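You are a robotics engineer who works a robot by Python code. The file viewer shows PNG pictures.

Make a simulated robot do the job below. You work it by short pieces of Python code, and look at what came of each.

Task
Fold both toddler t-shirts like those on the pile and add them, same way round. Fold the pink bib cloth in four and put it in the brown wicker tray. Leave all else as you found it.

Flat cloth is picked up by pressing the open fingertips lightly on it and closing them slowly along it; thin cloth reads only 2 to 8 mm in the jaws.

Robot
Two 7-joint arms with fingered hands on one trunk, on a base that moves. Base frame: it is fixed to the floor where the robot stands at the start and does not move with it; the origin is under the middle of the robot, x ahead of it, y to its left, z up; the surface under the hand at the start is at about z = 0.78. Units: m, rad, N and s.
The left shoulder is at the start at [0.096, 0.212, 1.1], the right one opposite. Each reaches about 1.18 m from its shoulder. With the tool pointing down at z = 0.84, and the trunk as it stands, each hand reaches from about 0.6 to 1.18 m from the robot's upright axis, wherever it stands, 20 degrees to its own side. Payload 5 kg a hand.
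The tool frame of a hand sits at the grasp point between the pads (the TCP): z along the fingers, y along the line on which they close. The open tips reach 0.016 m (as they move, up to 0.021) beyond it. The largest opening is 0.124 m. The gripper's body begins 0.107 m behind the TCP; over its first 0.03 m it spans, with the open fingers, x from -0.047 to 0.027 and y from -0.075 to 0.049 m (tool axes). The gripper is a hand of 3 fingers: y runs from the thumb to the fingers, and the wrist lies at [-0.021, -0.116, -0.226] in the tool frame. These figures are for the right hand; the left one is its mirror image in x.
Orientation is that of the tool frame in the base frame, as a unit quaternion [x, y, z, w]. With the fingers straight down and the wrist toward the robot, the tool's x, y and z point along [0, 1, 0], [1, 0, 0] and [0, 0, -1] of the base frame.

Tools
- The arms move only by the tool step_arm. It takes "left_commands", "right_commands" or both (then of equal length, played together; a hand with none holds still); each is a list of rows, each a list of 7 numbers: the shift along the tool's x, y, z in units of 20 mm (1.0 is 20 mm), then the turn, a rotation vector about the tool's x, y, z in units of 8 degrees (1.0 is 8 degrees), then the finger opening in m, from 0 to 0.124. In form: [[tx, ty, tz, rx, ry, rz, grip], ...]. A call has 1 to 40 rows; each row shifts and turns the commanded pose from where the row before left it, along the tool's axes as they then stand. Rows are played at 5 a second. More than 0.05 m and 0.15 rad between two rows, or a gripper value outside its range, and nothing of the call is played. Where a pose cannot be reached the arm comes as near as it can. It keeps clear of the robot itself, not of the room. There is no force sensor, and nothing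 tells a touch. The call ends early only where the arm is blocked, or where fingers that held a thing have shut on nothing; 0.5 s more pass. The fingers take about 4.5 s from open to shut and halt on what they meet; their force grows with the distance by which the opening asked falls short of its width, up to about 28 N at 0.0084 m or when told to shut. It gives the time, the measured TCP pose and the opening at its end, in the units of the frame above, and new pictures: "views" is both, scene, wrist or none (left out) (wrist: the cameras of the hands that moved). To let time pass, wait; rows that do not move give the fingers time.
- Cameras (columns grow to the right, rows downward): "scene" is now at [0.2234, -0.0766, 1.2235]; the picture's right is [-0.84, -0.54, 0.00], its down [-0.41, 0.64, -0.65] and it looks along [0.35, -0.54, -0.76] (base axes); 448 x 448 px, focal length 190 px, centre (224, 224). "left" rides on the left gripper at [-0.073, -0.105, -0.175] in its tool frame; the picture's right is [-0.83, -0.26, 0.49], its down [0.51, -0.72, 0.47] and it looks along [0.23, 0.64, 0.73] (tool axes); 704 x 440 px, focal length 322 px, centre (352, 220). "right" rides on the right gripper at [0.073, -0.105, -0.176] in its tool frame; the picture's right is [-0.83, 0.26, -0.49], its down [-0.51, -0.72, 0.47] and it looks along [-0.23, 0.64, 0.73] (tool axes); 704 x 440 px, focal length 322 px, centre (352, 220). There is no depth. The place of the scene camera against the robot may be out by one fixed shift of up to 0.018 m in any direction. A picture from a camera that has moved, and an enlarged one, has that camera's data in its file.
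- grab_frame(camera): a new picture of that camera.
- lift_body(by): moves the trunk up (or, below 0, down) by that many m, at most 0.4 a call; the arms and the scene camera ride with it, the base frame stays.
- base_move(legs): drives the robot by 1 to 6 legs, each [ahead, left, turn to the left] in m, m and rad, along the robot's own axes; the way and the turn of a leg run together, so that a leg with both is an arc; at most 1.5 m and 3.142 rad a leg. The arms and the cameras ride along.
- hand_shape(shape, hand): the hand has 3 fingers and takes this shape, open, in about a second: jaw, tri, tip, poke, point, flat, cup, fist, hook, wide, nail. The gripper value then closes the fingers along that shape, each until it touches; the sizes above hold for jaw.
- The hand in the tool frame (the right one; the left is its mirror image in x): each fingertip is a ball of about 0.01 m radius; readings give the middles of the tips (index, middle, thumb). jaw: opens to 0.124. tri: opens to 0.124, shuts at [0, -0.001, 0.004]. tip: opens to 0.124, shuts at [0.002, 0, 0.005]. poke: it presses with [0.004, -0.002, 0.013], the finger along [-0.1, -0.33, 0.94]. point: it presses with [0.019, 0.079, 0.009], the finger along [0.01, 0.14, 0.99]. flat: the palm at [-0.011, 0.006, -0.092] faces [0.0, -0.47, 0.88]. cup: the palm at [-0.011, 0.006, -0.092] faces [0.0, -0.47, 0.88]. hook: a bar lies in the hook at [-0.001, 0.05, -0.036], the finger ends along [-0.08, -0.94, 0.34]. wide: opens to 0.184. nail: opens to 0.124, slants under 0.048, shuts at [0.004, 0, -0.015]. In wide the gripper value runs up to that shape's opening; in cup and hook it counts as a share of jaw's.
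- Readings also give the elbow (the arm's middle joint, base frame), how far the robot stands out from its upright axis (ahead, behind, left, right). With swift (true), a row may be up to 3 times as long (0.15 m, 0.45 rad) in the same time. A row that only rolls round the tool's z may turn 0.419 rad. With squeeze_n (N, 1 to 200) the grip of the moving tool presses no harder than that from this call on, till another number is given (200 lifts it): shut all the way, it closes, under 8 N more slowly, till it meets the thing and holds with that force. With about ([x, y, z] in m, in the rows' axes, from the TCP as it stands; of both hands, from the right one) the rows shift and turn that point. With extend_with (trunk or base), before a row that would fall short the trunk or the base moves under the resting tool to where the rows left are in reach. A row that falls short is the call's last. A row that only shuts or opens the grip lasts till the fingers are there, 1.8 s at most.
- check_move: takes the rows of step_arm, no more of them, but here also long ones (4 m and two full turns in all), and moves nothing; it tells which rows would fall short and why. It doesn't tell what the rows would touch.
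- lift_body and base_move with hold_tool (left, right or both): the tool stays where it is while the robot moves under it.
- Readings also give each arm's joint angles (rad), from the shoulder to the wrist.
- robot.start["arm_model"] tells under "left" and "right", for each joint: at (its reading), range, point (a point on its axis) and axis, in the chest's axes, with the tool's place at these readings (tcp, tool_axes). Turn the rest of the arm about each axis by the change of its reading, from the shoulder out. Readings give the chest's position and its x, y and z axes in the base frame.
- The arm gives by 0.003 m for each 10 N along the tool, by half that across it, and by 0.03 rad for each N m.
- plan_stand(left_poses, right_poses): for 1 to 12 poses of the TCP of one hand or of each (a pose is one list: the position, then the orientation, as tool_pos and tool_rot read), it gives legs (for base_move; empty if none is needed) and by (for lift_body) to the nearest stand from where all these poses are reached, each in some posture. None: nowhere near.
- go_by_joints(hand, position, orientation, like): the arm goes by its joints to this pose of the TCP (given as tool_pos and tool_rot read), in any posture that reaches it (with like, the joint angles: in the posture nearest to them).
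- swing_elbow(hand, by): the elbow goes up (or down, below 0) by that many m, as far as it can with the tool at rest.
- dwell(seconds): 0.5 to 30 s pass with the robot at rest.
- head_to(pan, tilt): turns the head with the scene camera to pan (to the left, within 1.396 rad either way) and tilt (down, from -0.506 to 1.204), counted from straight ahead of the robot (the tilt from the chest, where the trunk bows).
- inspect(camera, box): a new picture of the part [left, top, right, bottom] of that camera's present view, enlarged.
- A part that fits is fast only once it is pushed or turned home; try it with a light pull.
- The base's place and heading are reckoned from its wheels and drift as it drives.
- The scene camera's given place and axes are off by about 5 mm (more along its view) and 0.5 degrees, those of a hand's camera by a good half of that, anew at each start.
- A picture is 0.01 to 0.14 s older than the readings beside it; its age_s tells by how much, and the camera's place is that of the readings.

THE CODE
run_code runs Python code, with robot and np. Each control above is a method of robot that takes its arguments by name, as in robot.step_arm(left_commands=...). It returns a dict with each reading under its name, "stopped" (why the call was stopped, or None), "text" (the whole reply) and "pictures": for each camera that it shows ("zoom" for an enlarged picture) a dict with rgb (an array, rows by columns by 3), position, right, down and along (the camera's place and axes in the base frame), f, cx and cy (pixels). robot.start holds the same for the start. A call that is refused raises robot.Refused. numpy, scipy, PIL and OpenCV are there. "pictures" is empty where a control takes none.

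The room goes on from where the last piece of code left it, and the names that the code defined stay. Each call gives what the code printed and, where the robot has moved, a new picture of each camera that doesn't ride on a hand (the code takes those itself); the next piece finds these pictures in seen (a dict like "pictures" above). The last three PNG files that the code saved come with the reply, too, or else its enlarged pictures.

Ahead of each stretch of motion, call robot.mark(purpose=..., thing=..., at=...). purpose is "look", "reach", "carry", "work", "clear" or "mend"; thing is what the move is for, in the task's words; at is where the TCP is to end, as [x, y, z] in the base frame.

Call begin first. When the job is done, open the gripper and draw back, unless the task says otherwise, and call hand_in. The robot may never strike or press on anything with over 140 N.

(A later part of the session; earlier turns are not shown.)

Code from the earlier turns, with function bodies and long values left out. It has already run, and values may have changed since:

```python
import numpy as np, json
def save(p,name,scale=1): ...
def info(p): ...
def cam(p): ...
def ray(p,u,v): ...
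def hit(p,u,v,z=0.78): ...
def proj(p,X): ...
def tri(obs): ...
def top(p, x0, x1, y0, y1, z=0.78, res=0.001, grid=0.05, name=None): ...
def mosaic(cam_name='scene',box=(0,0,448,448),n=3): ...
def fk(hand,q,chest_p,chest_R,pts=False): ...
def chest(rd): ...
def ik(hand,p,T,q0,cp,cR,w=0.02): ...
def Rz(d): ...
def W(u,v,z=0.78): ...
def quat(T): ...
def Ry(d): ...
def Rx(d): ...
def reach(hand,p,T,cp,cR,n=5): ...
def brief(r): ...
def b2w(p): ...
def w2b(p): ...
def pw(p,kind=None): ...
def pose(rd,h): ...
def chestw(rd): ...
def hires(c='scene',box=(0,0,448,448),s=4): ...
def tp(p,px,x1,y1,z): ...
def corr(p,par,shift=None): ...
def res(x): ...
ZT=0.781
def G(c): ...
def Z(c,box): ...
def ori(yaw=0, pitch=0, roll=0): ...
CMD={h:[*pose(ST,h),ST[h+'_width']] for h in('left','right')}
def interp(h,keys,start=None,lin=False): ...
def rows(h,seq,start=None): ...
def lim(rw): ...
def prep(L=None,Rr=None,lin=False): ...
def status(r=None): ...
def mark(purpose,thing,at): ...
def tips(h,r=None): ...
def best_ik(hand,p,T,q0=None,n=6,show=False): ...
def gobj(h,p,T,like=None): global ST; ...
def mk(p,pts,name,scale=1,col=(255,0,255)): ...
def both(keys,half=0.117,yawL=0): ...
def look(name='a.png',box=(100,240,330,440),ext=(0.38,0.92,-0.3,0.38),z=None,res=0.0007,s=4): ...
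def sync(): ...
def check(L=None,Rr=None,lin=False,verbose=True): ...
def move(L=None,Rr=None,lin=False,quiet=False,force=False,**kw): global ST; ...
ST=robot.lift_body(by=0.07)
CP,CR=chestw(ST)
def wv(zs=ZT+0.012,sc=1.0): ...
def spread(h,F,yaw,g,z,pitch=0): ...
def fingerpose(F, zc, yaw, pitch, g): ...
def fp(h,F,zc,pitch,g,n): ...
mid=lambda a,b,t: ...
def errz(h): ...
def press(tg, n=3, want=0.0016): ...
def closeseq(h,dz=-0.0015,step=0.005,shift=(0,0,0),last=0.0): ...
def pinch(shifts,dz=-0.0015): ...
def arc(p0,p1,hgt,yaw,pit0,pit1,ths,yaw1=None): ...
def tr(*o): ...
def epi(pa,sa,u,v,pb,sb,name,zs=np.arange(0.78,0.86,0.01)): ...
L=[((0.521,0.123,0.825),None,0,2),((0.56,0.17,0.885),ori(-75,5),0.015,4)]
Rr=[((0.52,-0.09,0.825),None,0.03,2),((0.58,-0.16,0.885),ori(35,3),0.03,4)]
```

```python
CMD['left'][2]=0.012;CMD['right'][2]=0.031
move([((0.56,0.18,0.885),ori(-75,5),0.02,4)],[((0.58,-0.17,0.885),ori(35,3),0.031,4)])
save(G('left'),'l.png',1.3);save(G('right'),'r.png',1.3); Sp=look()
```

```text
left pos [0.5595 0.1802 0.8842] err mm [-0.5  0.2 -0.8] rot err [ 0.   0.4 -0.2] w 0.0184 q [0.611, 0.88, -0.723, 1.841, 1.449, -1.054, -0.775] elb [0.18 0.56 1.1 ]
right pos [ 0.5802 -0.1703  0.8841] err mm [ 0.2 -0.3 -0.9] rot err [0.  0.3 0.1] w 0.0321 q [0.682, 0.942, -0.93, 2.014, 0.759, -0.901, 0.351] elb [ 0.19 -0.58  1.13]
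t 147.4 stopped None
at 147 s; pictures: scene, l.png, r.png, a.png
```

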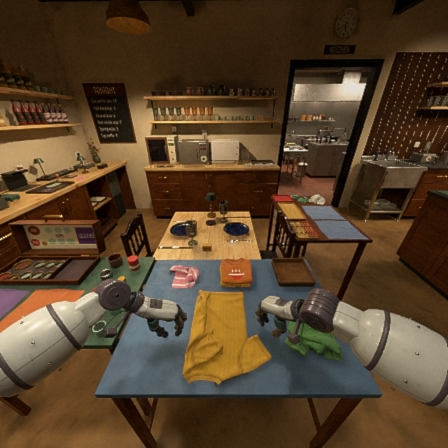

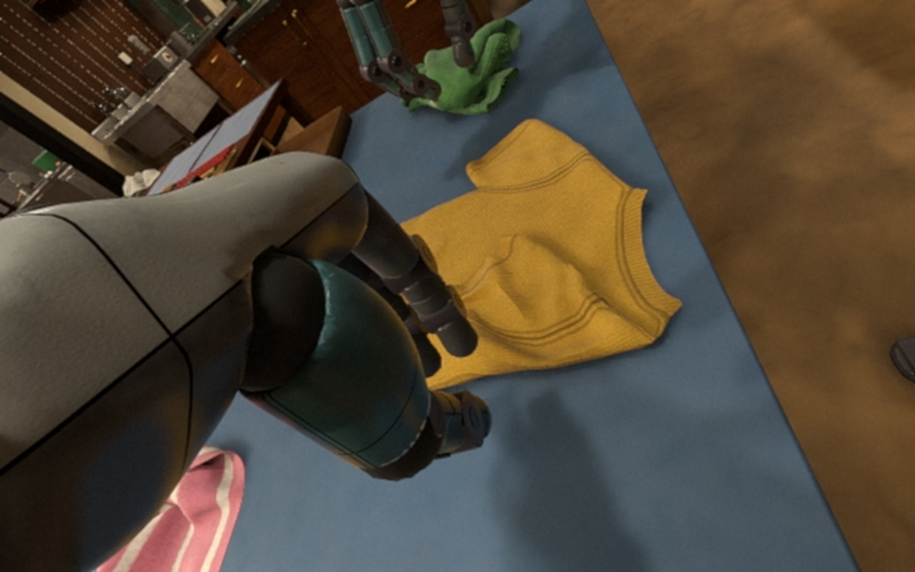

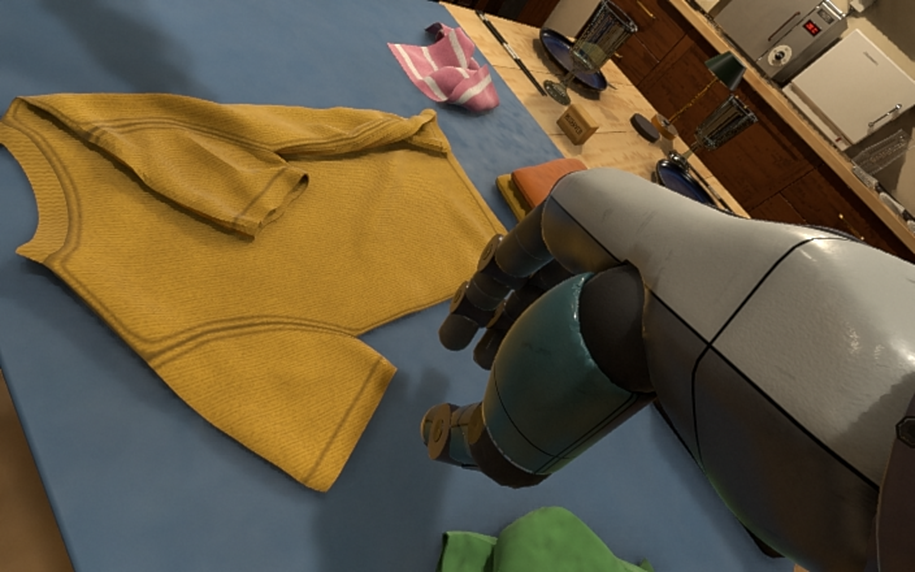

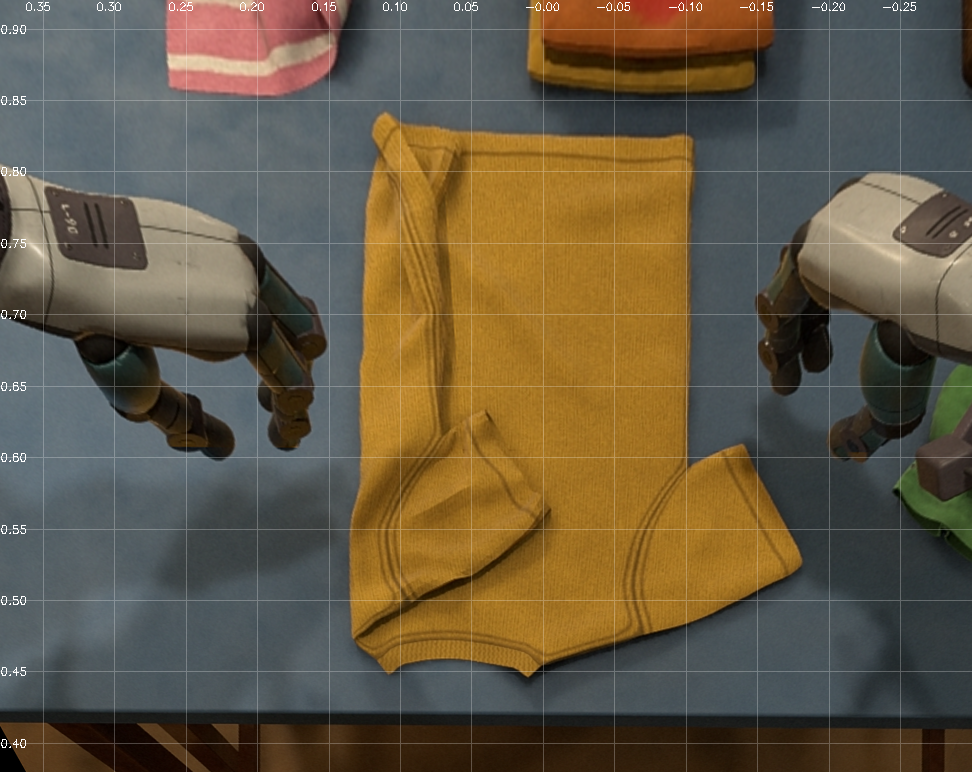

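```python
mark('reach','yellow toddler t-shirt, right sleeve',(0.534,-0.147,0.795))
L=[((0.55,0.03,0.895),ori(-85,3),0.025,6),((0.538,-0.13,0.85),ori(-98,0),0.025,6),((0.535,-0.147,0.82),ori(-98,0),0.025,3)]
Rr=[((0.72,-0.20,0.885),ori(55,0),0.03,6),((0.785,-0.17,0.85),ori(70,0),0.03,9)]
move(L,Rr); wv(ZT+0.004,1.3)
```

```text
left pos [ 0.5353 -0.147   0.8207] err mm [0.3 0.  0.7] rot err [-0.   0.2 -0.1] w 0.0235 q [0.819, 0.305, -1.066, 1.583, 1.171, -1.197, -0.77] elb [0.32 0.32 1.02]
right pos [ 0.7849 -0.1699  0.8504] err mm [-0.1  0.1  0.4] rot err [0.2 0.  0.2] w 0.0319 q [1.047, 0.56, -0.997, 1.124, 1.522, -1.061, -0.955] elb [ 0.35 -0.44  1.13]
t 150.9 stopped None
at 151 s; pictures: scene, l.png, r.png
```

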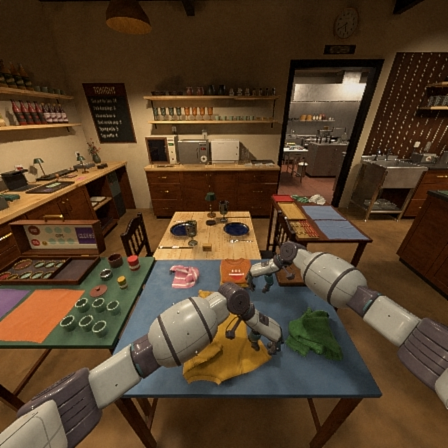

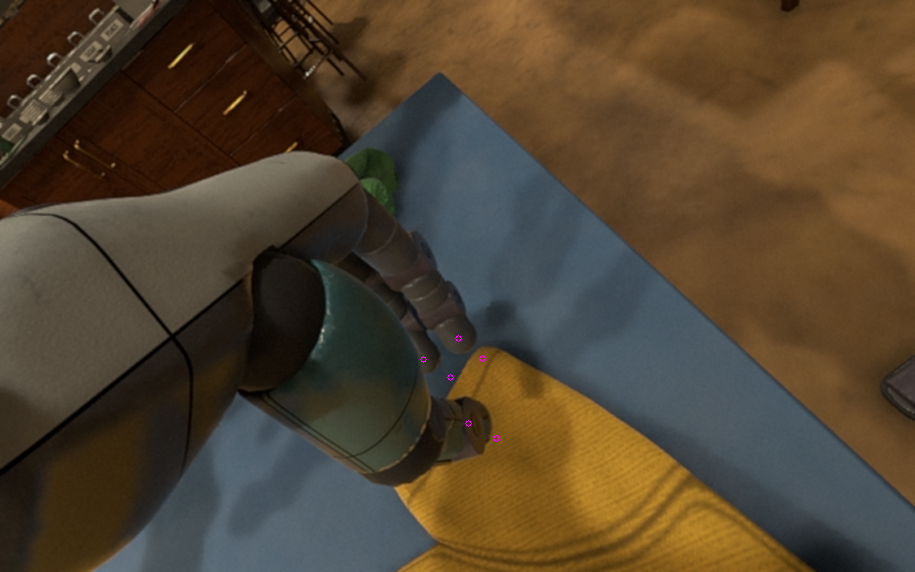

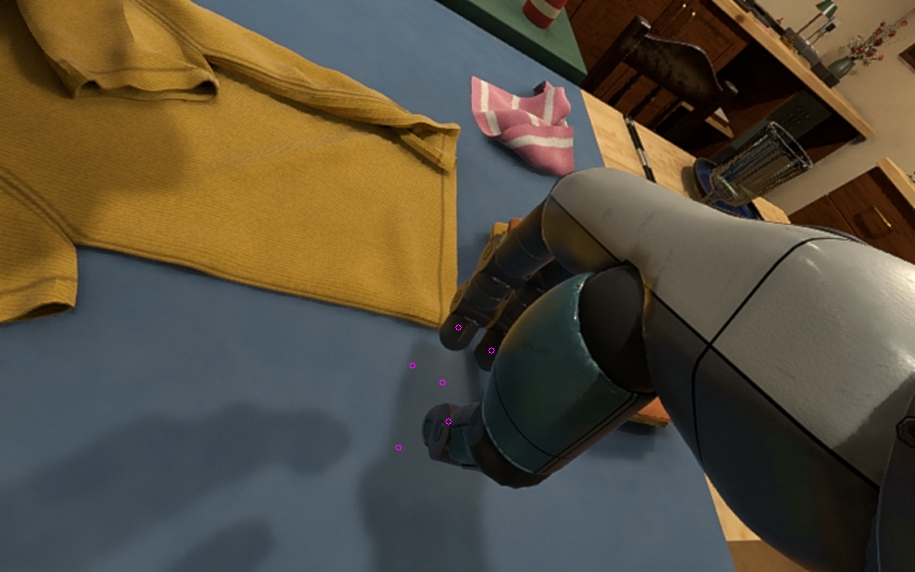

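```python
press({'left':(0.531,-0.1465,0.7925)})
pinch({'left':(0.001,0.007,0)})
mark('work','yellow toddler t-shirt, fold right side in',(0.535,0.06,0.818))
ths=np.linspace(0,180,17)[1:]
La=arc((0.532,-0.1395,0.794),(0.535,0.060,0.816),0.080,-98,0,36,ths,yaw1=-85)
move(L=La[:12])
save(G('left'),'l.png',1.3);save(G('right'),'r.png',1.3); Sp=look()
```

```text
{'left': (np.float64(0.7925), np.float64(0.7))}
left pos [ 0.5317 -0.1399  0.7923] err mm [-0.3 -0.4  1.3] rot err [-0.1  0.2 -0.1] w 0.0054 q [0.791, 0.312, -1.072, 1.553, 1.168, -1.164, -0.81] elb [0.3  0.33 1.02]
right pos [ 0.7846 -0.1699  0.8501] err mm [-0.4  0.1  0.1] rot err [0.2 0.  0.1] w 0.0319 q [1.047, 0.56, -0.998, 1.126, 1.522, -1.061, -0.953] elb [ 0.35 -0.44  1.13]
t 153.7 stopped None
left [[-0.0077, 0.0101, 0.0034], [0.0155, 0.0098, 0.0028], [0.0011, -0.003, 0.0001]]
left pos [0.5353 0.0309 0.8691] err mm [ 0.8  0.1 -0.2] rot err [-0.   0.2 -0.2] w 0.0003 q [0.52, 0.649, -0.684, 1.737, 1.723, -1.014, -1.182] elb [0.18 0.48 1.02]
right pos [ 0.785  -0.1704  0.85  ] err mm [-0.  -0.4  0. ] rot err [0.2 0.  0.1] w 0.0319 q [1.049, 0.56, -0.997, 1.127, 1.52, -1.061, -0.951] elb [ 0.35 -0.44  1.13]
t 156.7 stopped None
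at 159 s; pictures: scene, l.png, r.png, a.png
```

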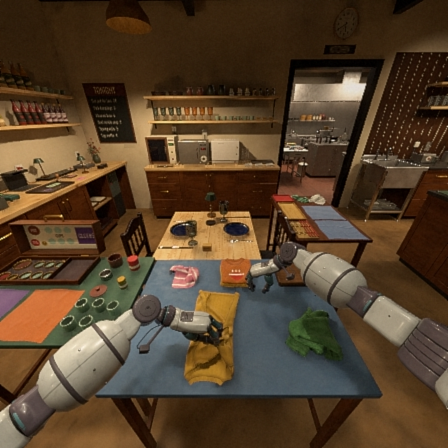

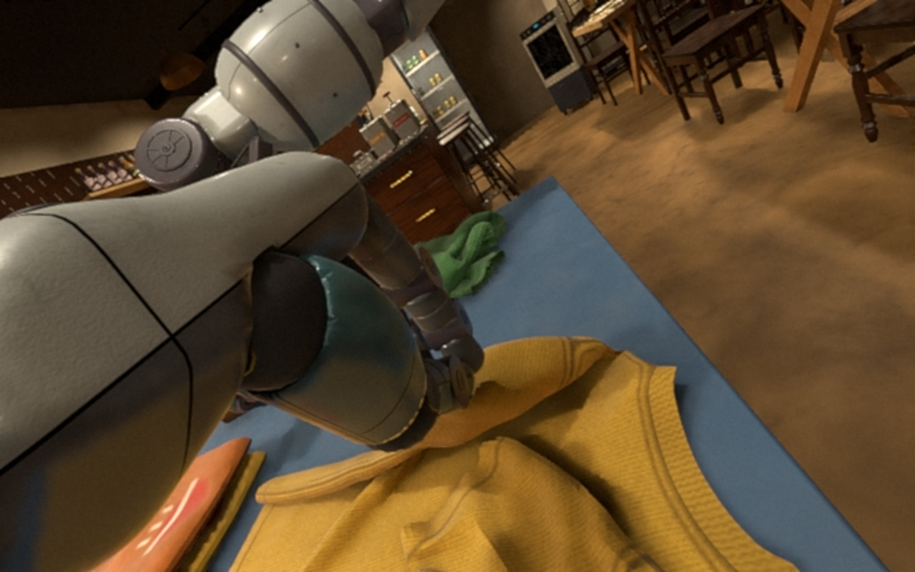

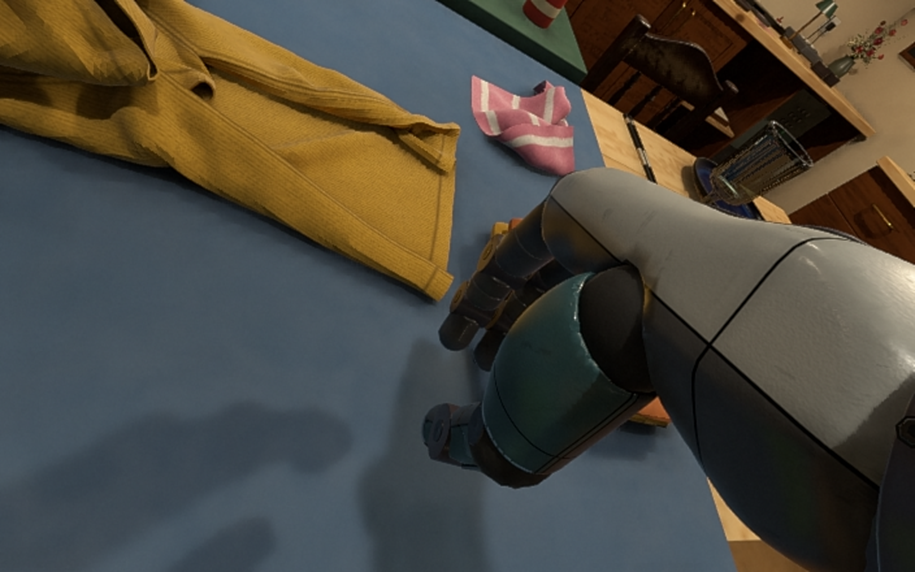

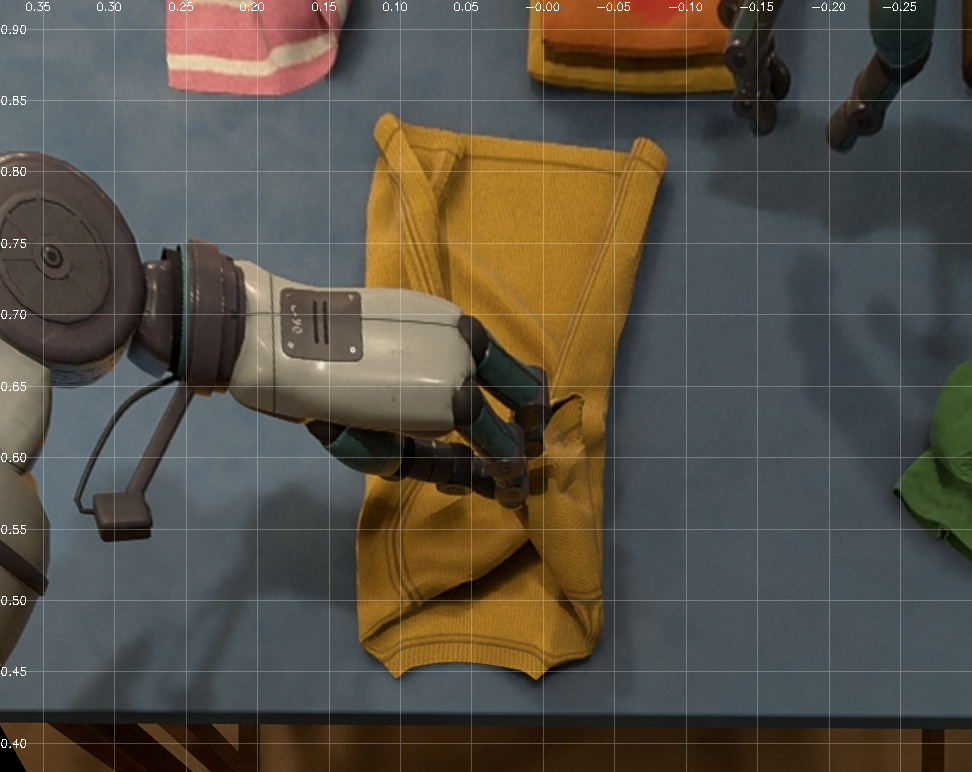

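```python
move(L=[((0.536,0.055,0.848),ori(-87,31),0,2),((0.537,0.068,0.820),ori(-85,36),0,3)])
Rh=Z('right',[160,90,400,240]);save(Rh,'r.png',1.3); Sp=look(); Sh=Z('scene',[190,275,265,350]);save(Sh,'b.png',1.7)
```

```text
left pos [0.5378 0.0675 0.8203] err mm [ 0.8 -0.5  0.3] rot err [ 0.1  0.2 -0.1] w 0.0003 q [0.387, 0.616, -0.559, 1.597, 1.916, -1.026, -1.466] elb [0.14 0.47 0.99]
right pos [ 0.7851 -0.1694  0.8503] err mm [0.1 0.6 0.3] rot err [0.2 0.  0.1] w 0.0319 q [1.049, 0.56, -0.997, 1.127, 1.52, -1.061, -0.951] elb [ 0.35 -0.44  1.13]
t 160.9 stopped None
at 161 s; pictures: scene, r.png, a.png, b.png
```

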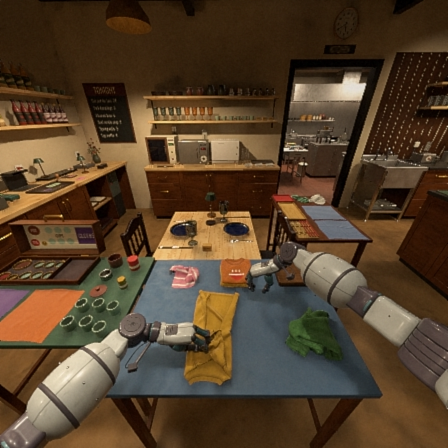

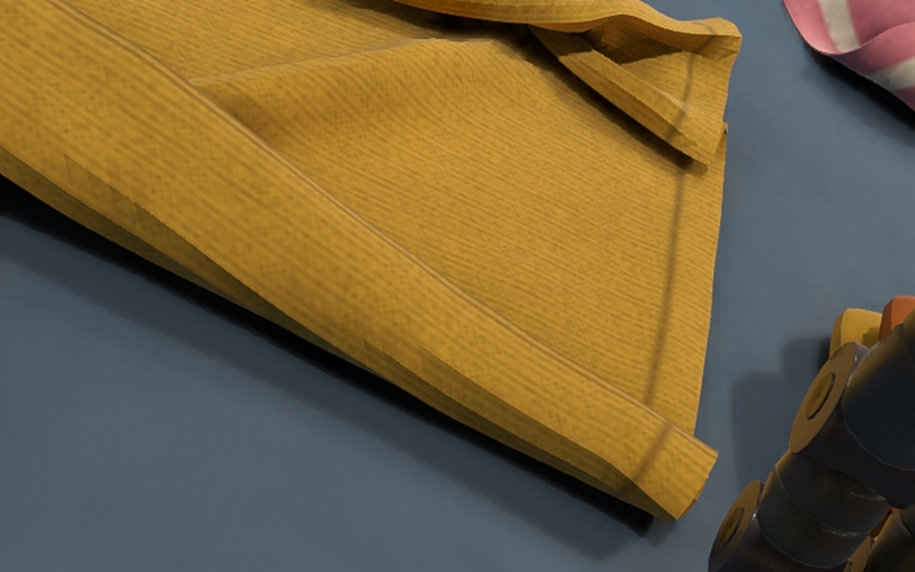

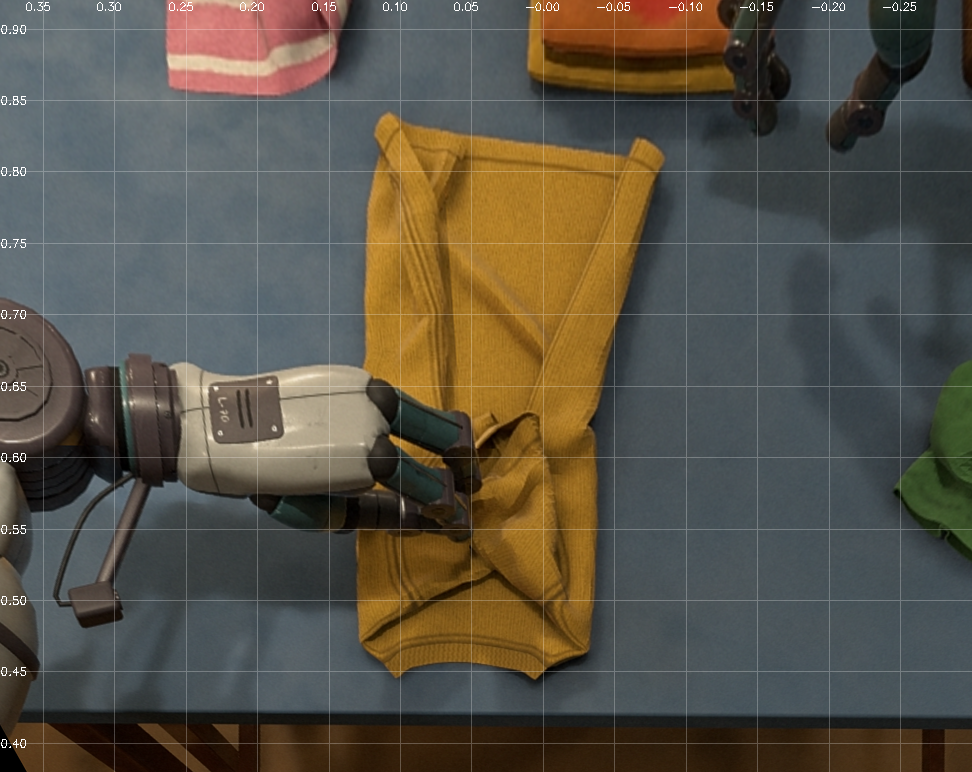

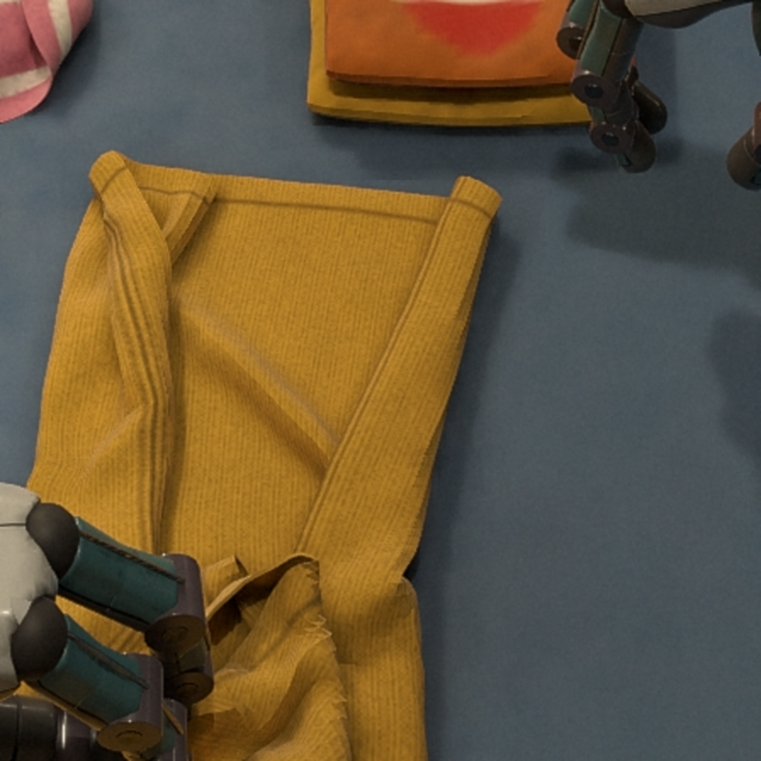

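```python
tr((Sh,1.7,459,177),(Rh,1.3,717,453)); tr((Sh,1.7,500,199),(Rh,1.3,679,520)); tr((Sh,1.7,451,197),(Rh,1.3,668,421))
tr((Sh,1.7,214,191),(Rh,1.3,706,166)); tr((Sh,1.7,112,152),(Rh,1.3,740,35))
for z in(0.795,0.80,0.805): print(hit(Sh,410/1.7,300/1.7,z),hit(Sh,432/1.7,245/1.7,z),proj(Rh,hit(Sh,432/1.7,245/1.7,z))*1.3)
```

```text
[ 0.8144 -0.064   0.7941] [0.0007 0.0007]
[ 0.8058 -0.0836  0.7882] [0.0008 0.0008]
[ 0.7994 -0.0595  0.7965] [0.0014 0.0014]
[0.8193 0.0563 0.7824] [0.001 0.001]
[0.8259 0.1058 0.8004] [0.0005 0.0005]
[ 0.74488669 -0.03762552  0.795     ] [ 0.77483663 -0.04892469  0.795     ] [584.37493321 364.09905302]
[ 0.74100239 -0.03744836  0.8       ] [ 0.77075367 -0.04867259  0.8       ] [577.38592078 347.83387115]
[ 0.73711809 -0.03727121  0.805     ] [ 0.76667071 -0.04842049  0.805     ] [570.15398804 331.00335291]
at 161 s; pictures: none, as the robot has not moved
```

```python
mark('reach','yellow toddler t-shirt, right hem corner',(0.785,-0.072,0.80))
move(Rr=[((0.783,-0.085,0.84),ori(72,0),0.022,4),((0.783,-0.074,0.82),ori(72,0),0.022,2)],quiet=True)
press({'right':(0.783,-0.073,0.7965)})
pinch({'right':(0.001,0.004,0)})
mark('work','yellow toddler t-shirt, fold right side in',(0.792,-0.008,0.812))
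ths=np.linspace(0,180,11)[1:]
Ra=arc((0.784,-0.069,0.799),(0.793,-0.006,0.814),0.026,72,0,-38,ths,yaw1=85)
move(Rr=Ra[:8])
save(G('right'),'r.png',1.3); Sp=look()
```

```text
{'right': (np.float64(0.7965), np.float64(1.4))}
left pos [0.5369 0.0679 0.8203] err mm [-0.1 -0.1  0.3] rot err [ 0.2  0.1 -0. ] w 0.0003 q [0.387, 0.618, -0.56, 1.595, 1.915, -1.026, -1.464] elb [0.14 0.47 0.99]
right pos [ 0.7841 -0.0671  0.7984] err mm [0.1 1.9 3.4] rot err [ 0.2 -0.2  0.1] w 0.0 q [1.037, 0.4, -1.047, 1.025, 1.457, -0.984, -0.944] elb [ 0.38 -0.37  1.11]
t 166.8 stopped None
right [[0.0103, 0.0069, 0.0065], [-0.0152, 0.0026, 0.0035], [0.0008, -0.0077, 0.004]]
left pos [0.5375 0.0677 0.8201] err mm [ 0.5 -0.3  0.1] rot err [ 0.2  0.1 -0. ] w 0.0003 q [0.387, 0.618, -0.56, 1.595, 1.915, -1.026, -1.464] elb [0.14 0.47 0.99]
right pos [ 0.7918 -0.0115  0.8272] err mm [-0.4  0.5 -0.7] rot err [-0.   0.   0.1] w 0.0 q [1.271, 0.101, -1.325, 0.74, 1.22, -1.3, -0.833] elb [ 0.45 -0.23  1.18]
t 169.6 stopped None
at 172 s; pictures: scene, r.png, a.png
```

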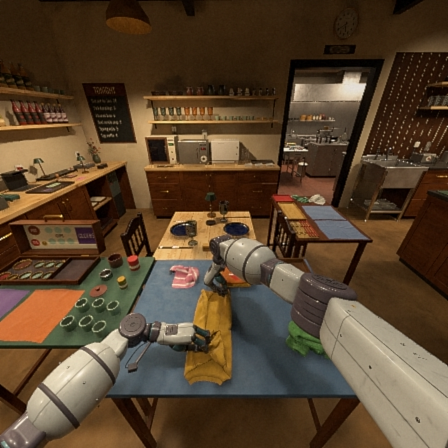

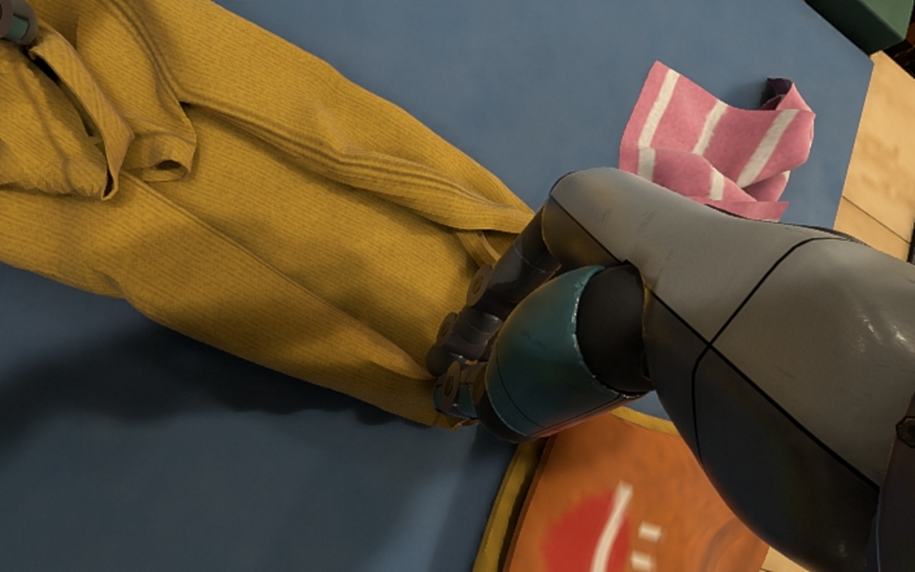

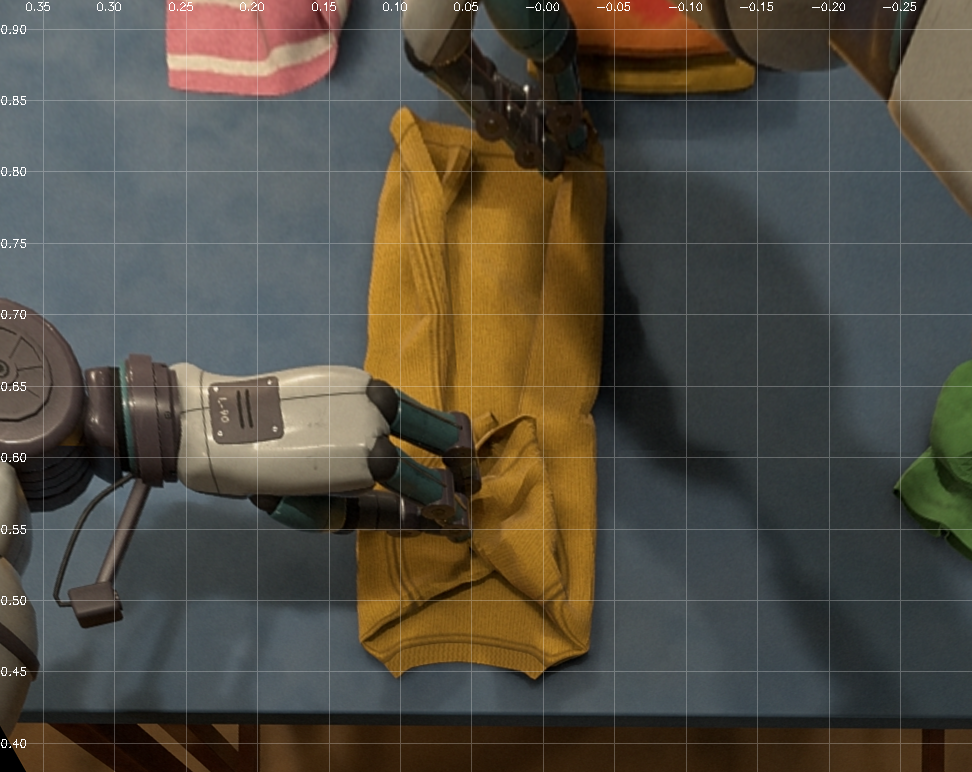

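```python
move(Rr=[((0.793,-0.013,0.812),ori(85,-36),0,3)],quiet=True)
mark('clear','yellow toddler t-shirt',(0.6,0.2,0.9))
L=[((0.537,0.070,0.821),None,0.016,3),((0.537,0.083,0.828),None,0.028,3),((0.537,0.115,0.85),ori(-85,28),0.03,3),((0.56,0.20,0.90),ori(-65,10),0.03,5)]
Rr=[((0.793,-0.013,0.815),None,0.016,3),((0.793,-0.010,0.826),None,0.026,3),((0.79,-0.01,0.865),ori(80,-25),0.03,3),((0.68,-0.15,0.91),ori(55,-3),0.03,5)]
try: move(L,Rr)
except RuntimeError as e: print(e)
save(G('left'),'l.png',1.3);save(G('right'),'r.png',1.3); Sp=look()
```

```text
Traceback (most recent call last):
  File "code58", line 6, in <module>
    try: move(L,Rr)
         ~~~~^^^^^^
  File "code25", line 22, in move
    assert a<=0.05*k and b<=0.15*k,(h,a,b)
           ^^^^^^^^^^^^^^^^^^^^^^^
AssertionError: ('right', np.float64(0.0556), np.float64(0.116))
at 174 s; pictures: scene
```

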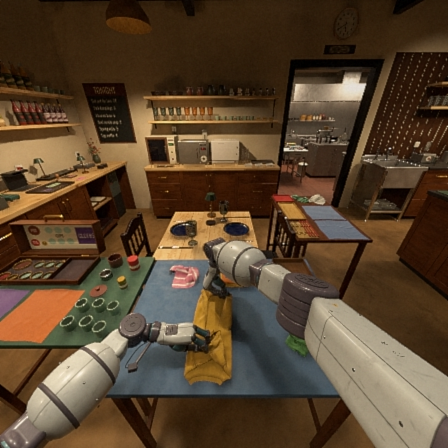

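```python
L[-1]=(*L[-1][:3],7); Rr[-1]=(*Rr[-1][:3],7)
try: move(L,Rr)
except RuntimeError as e: print(e)
save(G('left'),'l.png',1.3);save(G('right'),'r.png',1.3); Sp=look()
```

```text
left pos [0.5601 0.1992 0.9006] err mm [ 0.1 -0.8  0.6] rot err [-0.   0.1  0.1] w 0.0289 q [0.496, 0.941, -0.616, 1.913, 1.422, -0.913, -0.653] elb [0.14 0.58 1.1 ]
right pos [ 0.6799 -0.151   0.9106] err mm [-0.1 -1.   0.6] rot err [-0.2  0.3 -0. ] w 0.0289 q [1.009, 0.787, -1.077, 1.67, 1.229, -1.002, -0.236] elb [ 0.3  -0.53  1.16]
t 178.6 stopped None
at 179 s; pictures: scene, l.png, r.png, a.png
```

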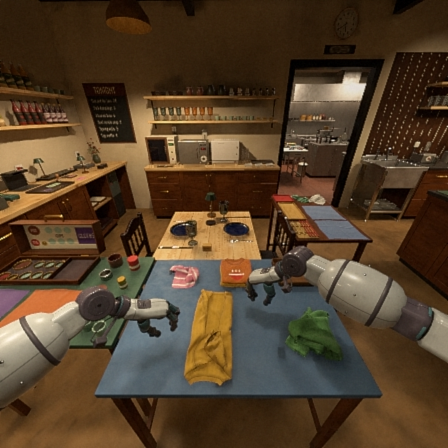

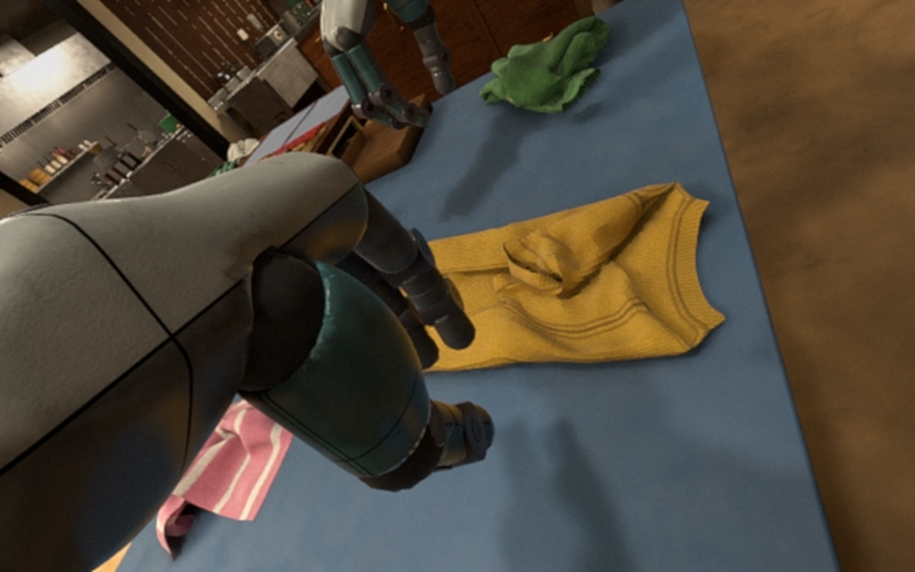

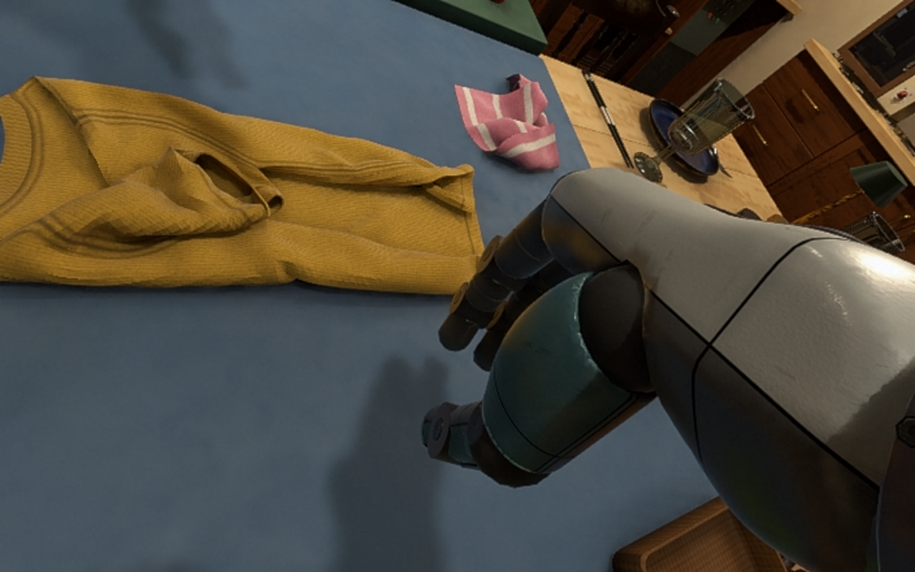

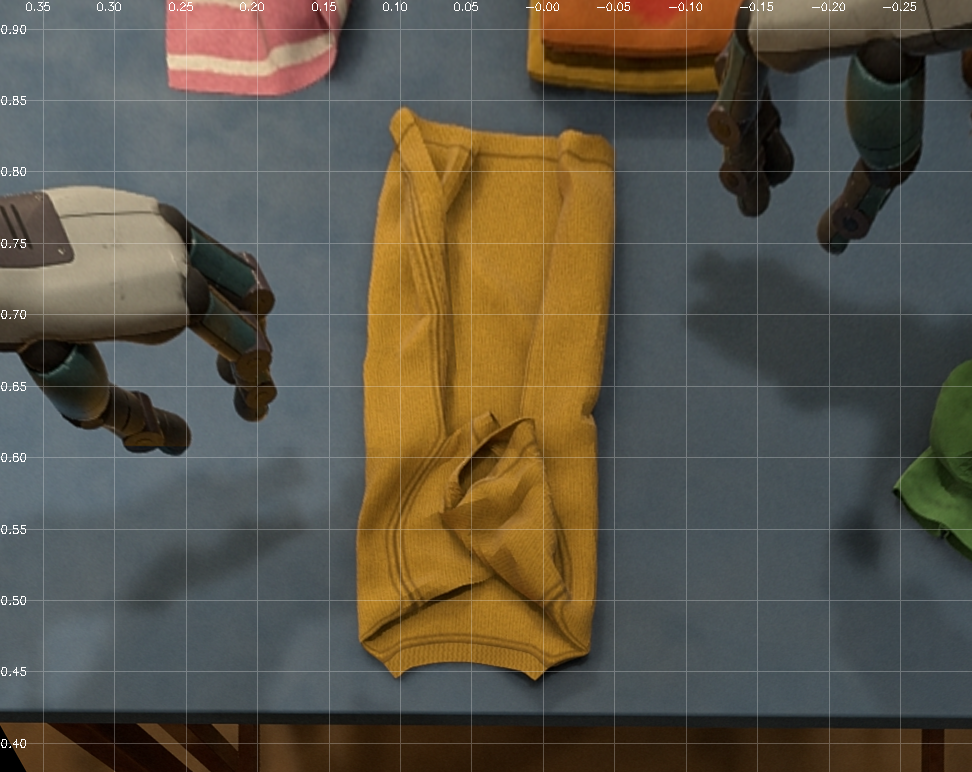

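```python
def sym(keys,yc,half,roll=20,yaw=0):
    # keys: (x, z, pitch, grip, rows[, yc[, half]])
    L=[];Rr=[]
    for k in keys:
        x,z,pt,g,n=k[:5]; c=k[5] if len(k)>5 else yc; hf=k[6] if len(k)>6 else half
        L.append(((x,c+hf,z-0.0025),ori(-yaw,pt,-roll),g,n)); Rr.append(((x,c-hf,z+0.0025),ori(yaw,pt,roll),g,n))
    return dict(L=L,Rr=Rr)
k=sym([(0.50,0.83,0,0.03,8),(0.43,0.80,0,0.03,3),(0.37,0.81,30,0.05,4),(0.37,0.785,45,0.05,3),(0.405,0.785,45,0.05,2),(0.45,0.89,25,0,4),(0.565,0.93,-5,0,4),(0.68,0.89,-30,0,4),(0.73,0.83,-45,0,4)],0.052,0.06)
check(**k)
for h,kk in(('left',k['L']),('right',k['Rr'])):
    q=np.array(ST[h+'_joint angles'])
    for p,T,g,n in kk:
        c,q,e,er=best_ik(h,np.array(p),T,q0=q); P=fk(h,q,CP,CR,True); print(h,np.round(p,2),q.round(2),round(e,4),'elb',P[3].round(2),'wr',P[5].round(2))
```

```text
rows 36 {'left': (0.0366, 0.145), 'right': (0.0381, 0.131)} every row is in reach
left [0.5  0.11 0.83] [ 0.34  0.84 -0.8   2.13  0.32 -0.97  1.17] 0.0 elb [0.1  0.55 1.05] wr [0.38 0.21 1.03]
left [0.43 0.11 0.8 ] [ 0.14  0.85 -0.76  2.2   0.17 -0.94  1.2 ] 0.0 elb [0.04 0.55 1.04] wr [0.31 0.21 1.  ]
left [0.37 0.11 0.81] [-0.25  0.82 -0.69  2.21 -0.95 -0.63  1.74] 0.0 elb [-0.09  0.55  1.05] wr [0.17 0.21 0.93]
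left [0.37 0.11 0.78] [-0.04  0.89 -1.05  2.03 -1.52 -0.88  2.26] 0.0 elb [-0.03  0.56  1.05] wr [0.14 0.21 0.85]
left [0.4  0.11 0.78] [-0.03  0.85 -0.97  2.   -1.49 -0.8   2.24] 0.0 elb [-0.03  0.55  1.04] wr [0.18 0.21 0.85]
left [0.45 0.11 0.89] [-0.06  0.82 -0.61  2.33 -0.34 -0.75  1.31] 0.0 elb [-0.03  0.55  1.04] wr [0.26 0.21 1.02]
left [0.56 0.11 0.93] [ 0.82  0.93 -1.08  2.11  0.64 -1.07  1.27] 0.0 elb [0.22 0.58 1.15] wr [0.47 0.21 1.14]
left [0.68 0.11 0.89] [ 1.17  0.7  -1.31  1.51  1.28 -1.15  0.94] 0.0 elb [0.35 0.49 1.19] wr [0.68 0.21 1.12]
left [0.73 0.11 0.83] [ 1.21  0.45 -1.33  0.97  1.5  -1.3   0.66] 0.0 elb [0.4  0.39 1.17] wr [0.79 0.21 1.05]
right [ 0.5  -0.01  0.83] [ 0.42  0.64 -0.92  2.11  0.18 -1.14  1.22] 0.0 elb [ 0.14 -0.48  1.  ] wr [ 0.38 -0.11  1.04]
right [ 0.43 -0.01  0.8 ] [ 0.19  0.61 -0.83  2.18  0.05 -1.12  1.17] 0.0 elb [ 0.06 -0.46  0.97] wr [ 0.31 -0.11  1.01]
right [ 0.37 -0.01  0.81] [-0.14  0.63 -0.86  2.19 -0.91 -0.76  1.54] 0.0 elb [-0.08 -0.47  0.98] wr [ 0.17 -0.11  0.93]
right [ 0.37 -0.01  0.79] [-0.05  0.66 -1.04  2.01 -1.48 -0.84  2.03] 0.0 elb [-0.05 -0.48  0.98] wr [ 0.14 -0.11  0.85]
right [ 0.4  -0.01  0.79] [-0.04  0.62 -0.96  1.99 -1.44 -0.76  2.  ] 0.0 elb [-0.04 -0.47  0.97] wr [ 0.18 -0.11  0.85]
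right [ 0.45 -0.01  0.89] [ 0.02  0.57 -0.74  2.3  -0.4  -0.91  1.16] 0.0 elb [-0.01 -0.45  0.96] wr [ 0.26 -0.11  1.03]
right [ 0.56 -0.01  0.93] [ 0.93  0.74 -1.21  2.09  0.55 -1.2   1.42] 0.0 elb [ 0.29 -0.51  1.12] wr [ 0.47 -0.11  1.15]
right [ 0.68 -0.01  0.89] [ 1.21  0.55 -1.36  1.49  1.22 -1.17  1.1 ] 0.0 elb [ 0.39 -0.43  1.18] wr [ 0.68 -0.11  1.13]
right [ 0.73 -0.01  0.83] [ 1.22  0.32 -1.36  0.94  1.47 -1.29  0.78] 0.0 elb [ 0.43 -0.33  1.17] wr [ 0.79 -0.11  1.06]
at 179 s; pictures: scene
```

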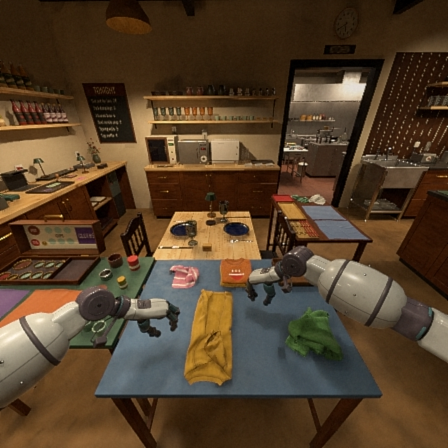

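```python
mark('work','yellow toddler t-shirt, slide collar over the edge',(0.433,0.10,0.796))
L=[((0.515,0.125,0.86),ori(-35,2),0.012,6),((0.505,0.108,0.825),ori(-26,0),0,3)]
Rr=[((0.53,-0.04,0.87),ori(33,0),0.012,6),((0.503,-0.016,0.83),ori(26,0),0,3)]
move(L,Rr,quiet=True)
move([((0.505,0.108,0.7955),None,0,3)],[((0.503,-0.016,0.7995),None,0,3)])
move([((0.435,0.100,0.7955),None,0,8)],[((0.435,-0.024,0.7995),None,0,8)])
L=[((0.434,0.101,0.83),None,0.012,3),((0.40,0.105,0.865),ori(-10,15,-12),0.035,4),((0.36,0.105,0.835),ori(0,38,-20),0.055,4)]
Rr=[((0.434,-0.025,0.835),None,0.012,3),((0.40,-0.025,0.87),ori(10,15,12),0.035,4),((0.36,-0.022,0.84),ori(0,38,20),0.055,4)]
print(check(L,Rr))
Sp=look(box=(100,260,330,448),ext=(0.30,0.85,-0.25,0.3))
```

```text
left pos [0.505  0.1074 0.7959] err mm [-0.  -0.6  0.4] rot err [-0.1  0.2  0. ] w 0.0 q [0.279, 0.654, -0.67, 2.058, 0.368, -1.107, 0.401] elb [0.09 0.48 0.99]
right pos [ 0.5029 -0.0155  0.7998] err mm [-0.1  0.5  0.3] rot err [0.3 0.1 0.2] w 0.0 q [0.614, 0.66, -1.124, 2.032, 0.276, -1.133, 0.782] elb [ 0.21 -0.48  1.03]
t 183.5 stopped None
left pos [0.4362 0.1001 0.796 ] err mm [1.2 0.1 0.5] rot err [-0.1  0.2  0. ] w 0.0 q [0.155, 0.688, -0.668, 2.189, 0.267, -1.122, 0.464] elb [0.04 0.5  0.99]
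right pos [ 0.4352 -0.0241  0.8001] err mm [ 0.2 -0.1  0.6] rot err [0.3 0.1 0.2] w 0.0 q [0.527, 0.717, -1.145, 2.166, 0.175, -1.173, 0.846] elb [ 0.17 -0.5   1.03]
t 186.3 stopped None
rows 11 {'left': (0.0171, 0.109), 'right': (0.0172, 0.109)} every row is in reach
True
at 186 s; pictures: scene, a.png
```

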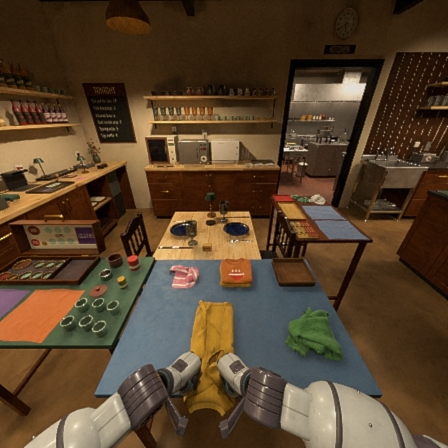

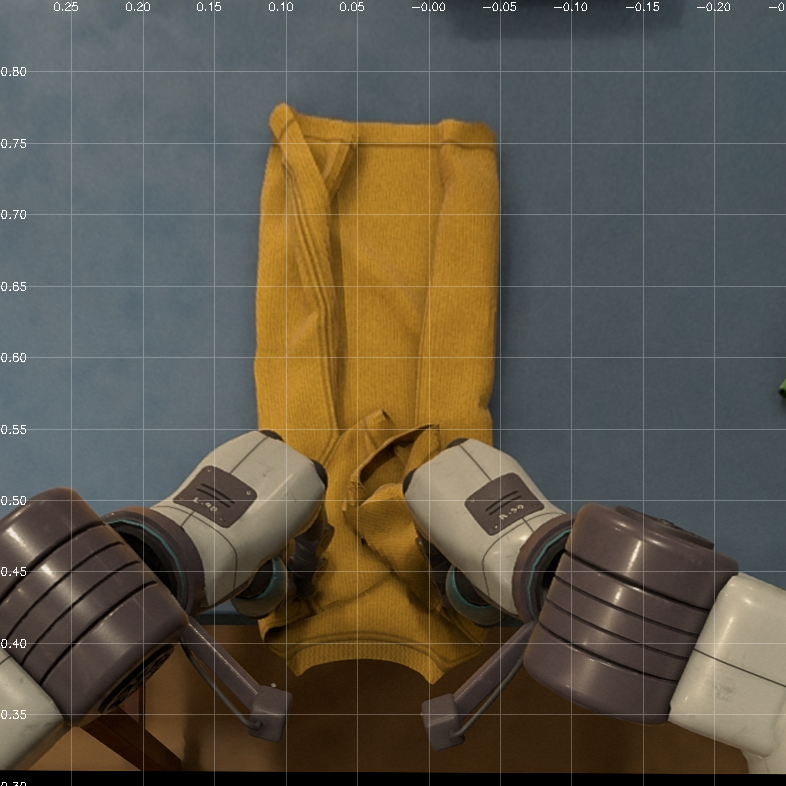

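```python
mark('reach','yellow toddler t-shirt, shoulders',(0.404,0.104,0.788))
L=[((0.434,0.101,0.83),None,0.012,3),((0.40,0.105,0.865),ori(-10,15,-12),0.035,4),((0.358,0.106,0.83),ori(0,38,-20),0.055,4),((0.356,0.106,0.788),ori(0,46,-20),0.058,3)]
Rr=[((0.434,-0.025,0.835),None,0.012,3),((0.40,-0.025,0.87),ori(10,15,12),0.035,4),((0.358,-0.022,0.835),ori(0,38,20),0.055,4),((0.356,-0.021,0.793),ori(0,46,20),0.058,3)]
move(L,Rr)
Lp=G('left');Rp=G('right');save(Lp,'l.png',1.3);save(Rp,'r.png',1.3); Sp=Z('scene',[160,348,260,448]);save(Sp,'a.png',1.7)
```

```text
left pos [0.356  0.1061 0.7888] err mm [-0.   0.1  0.8] rot err [-0.2  0.1 -0.1] w 0.0556 q [-0.597, 0.14, -0.112, 2.047, -0.538, 0.209, 0.791] elb [-0.28  0.27  1.  ]
right pos [ 0.3559 -0.0212  0.7938] err mm [-0.1 -0.2  0.8] rot err [0.2 0.1 0.1] w 0.047 q [-0.117, 0.677, -0.984, 2.039, -1.546, -0.813, 2.061] elb [-0.07 -0.49  0.99]
t 189.7 stopped None
at 190 s; pictures: scene, l.png, r.png, a.png
```

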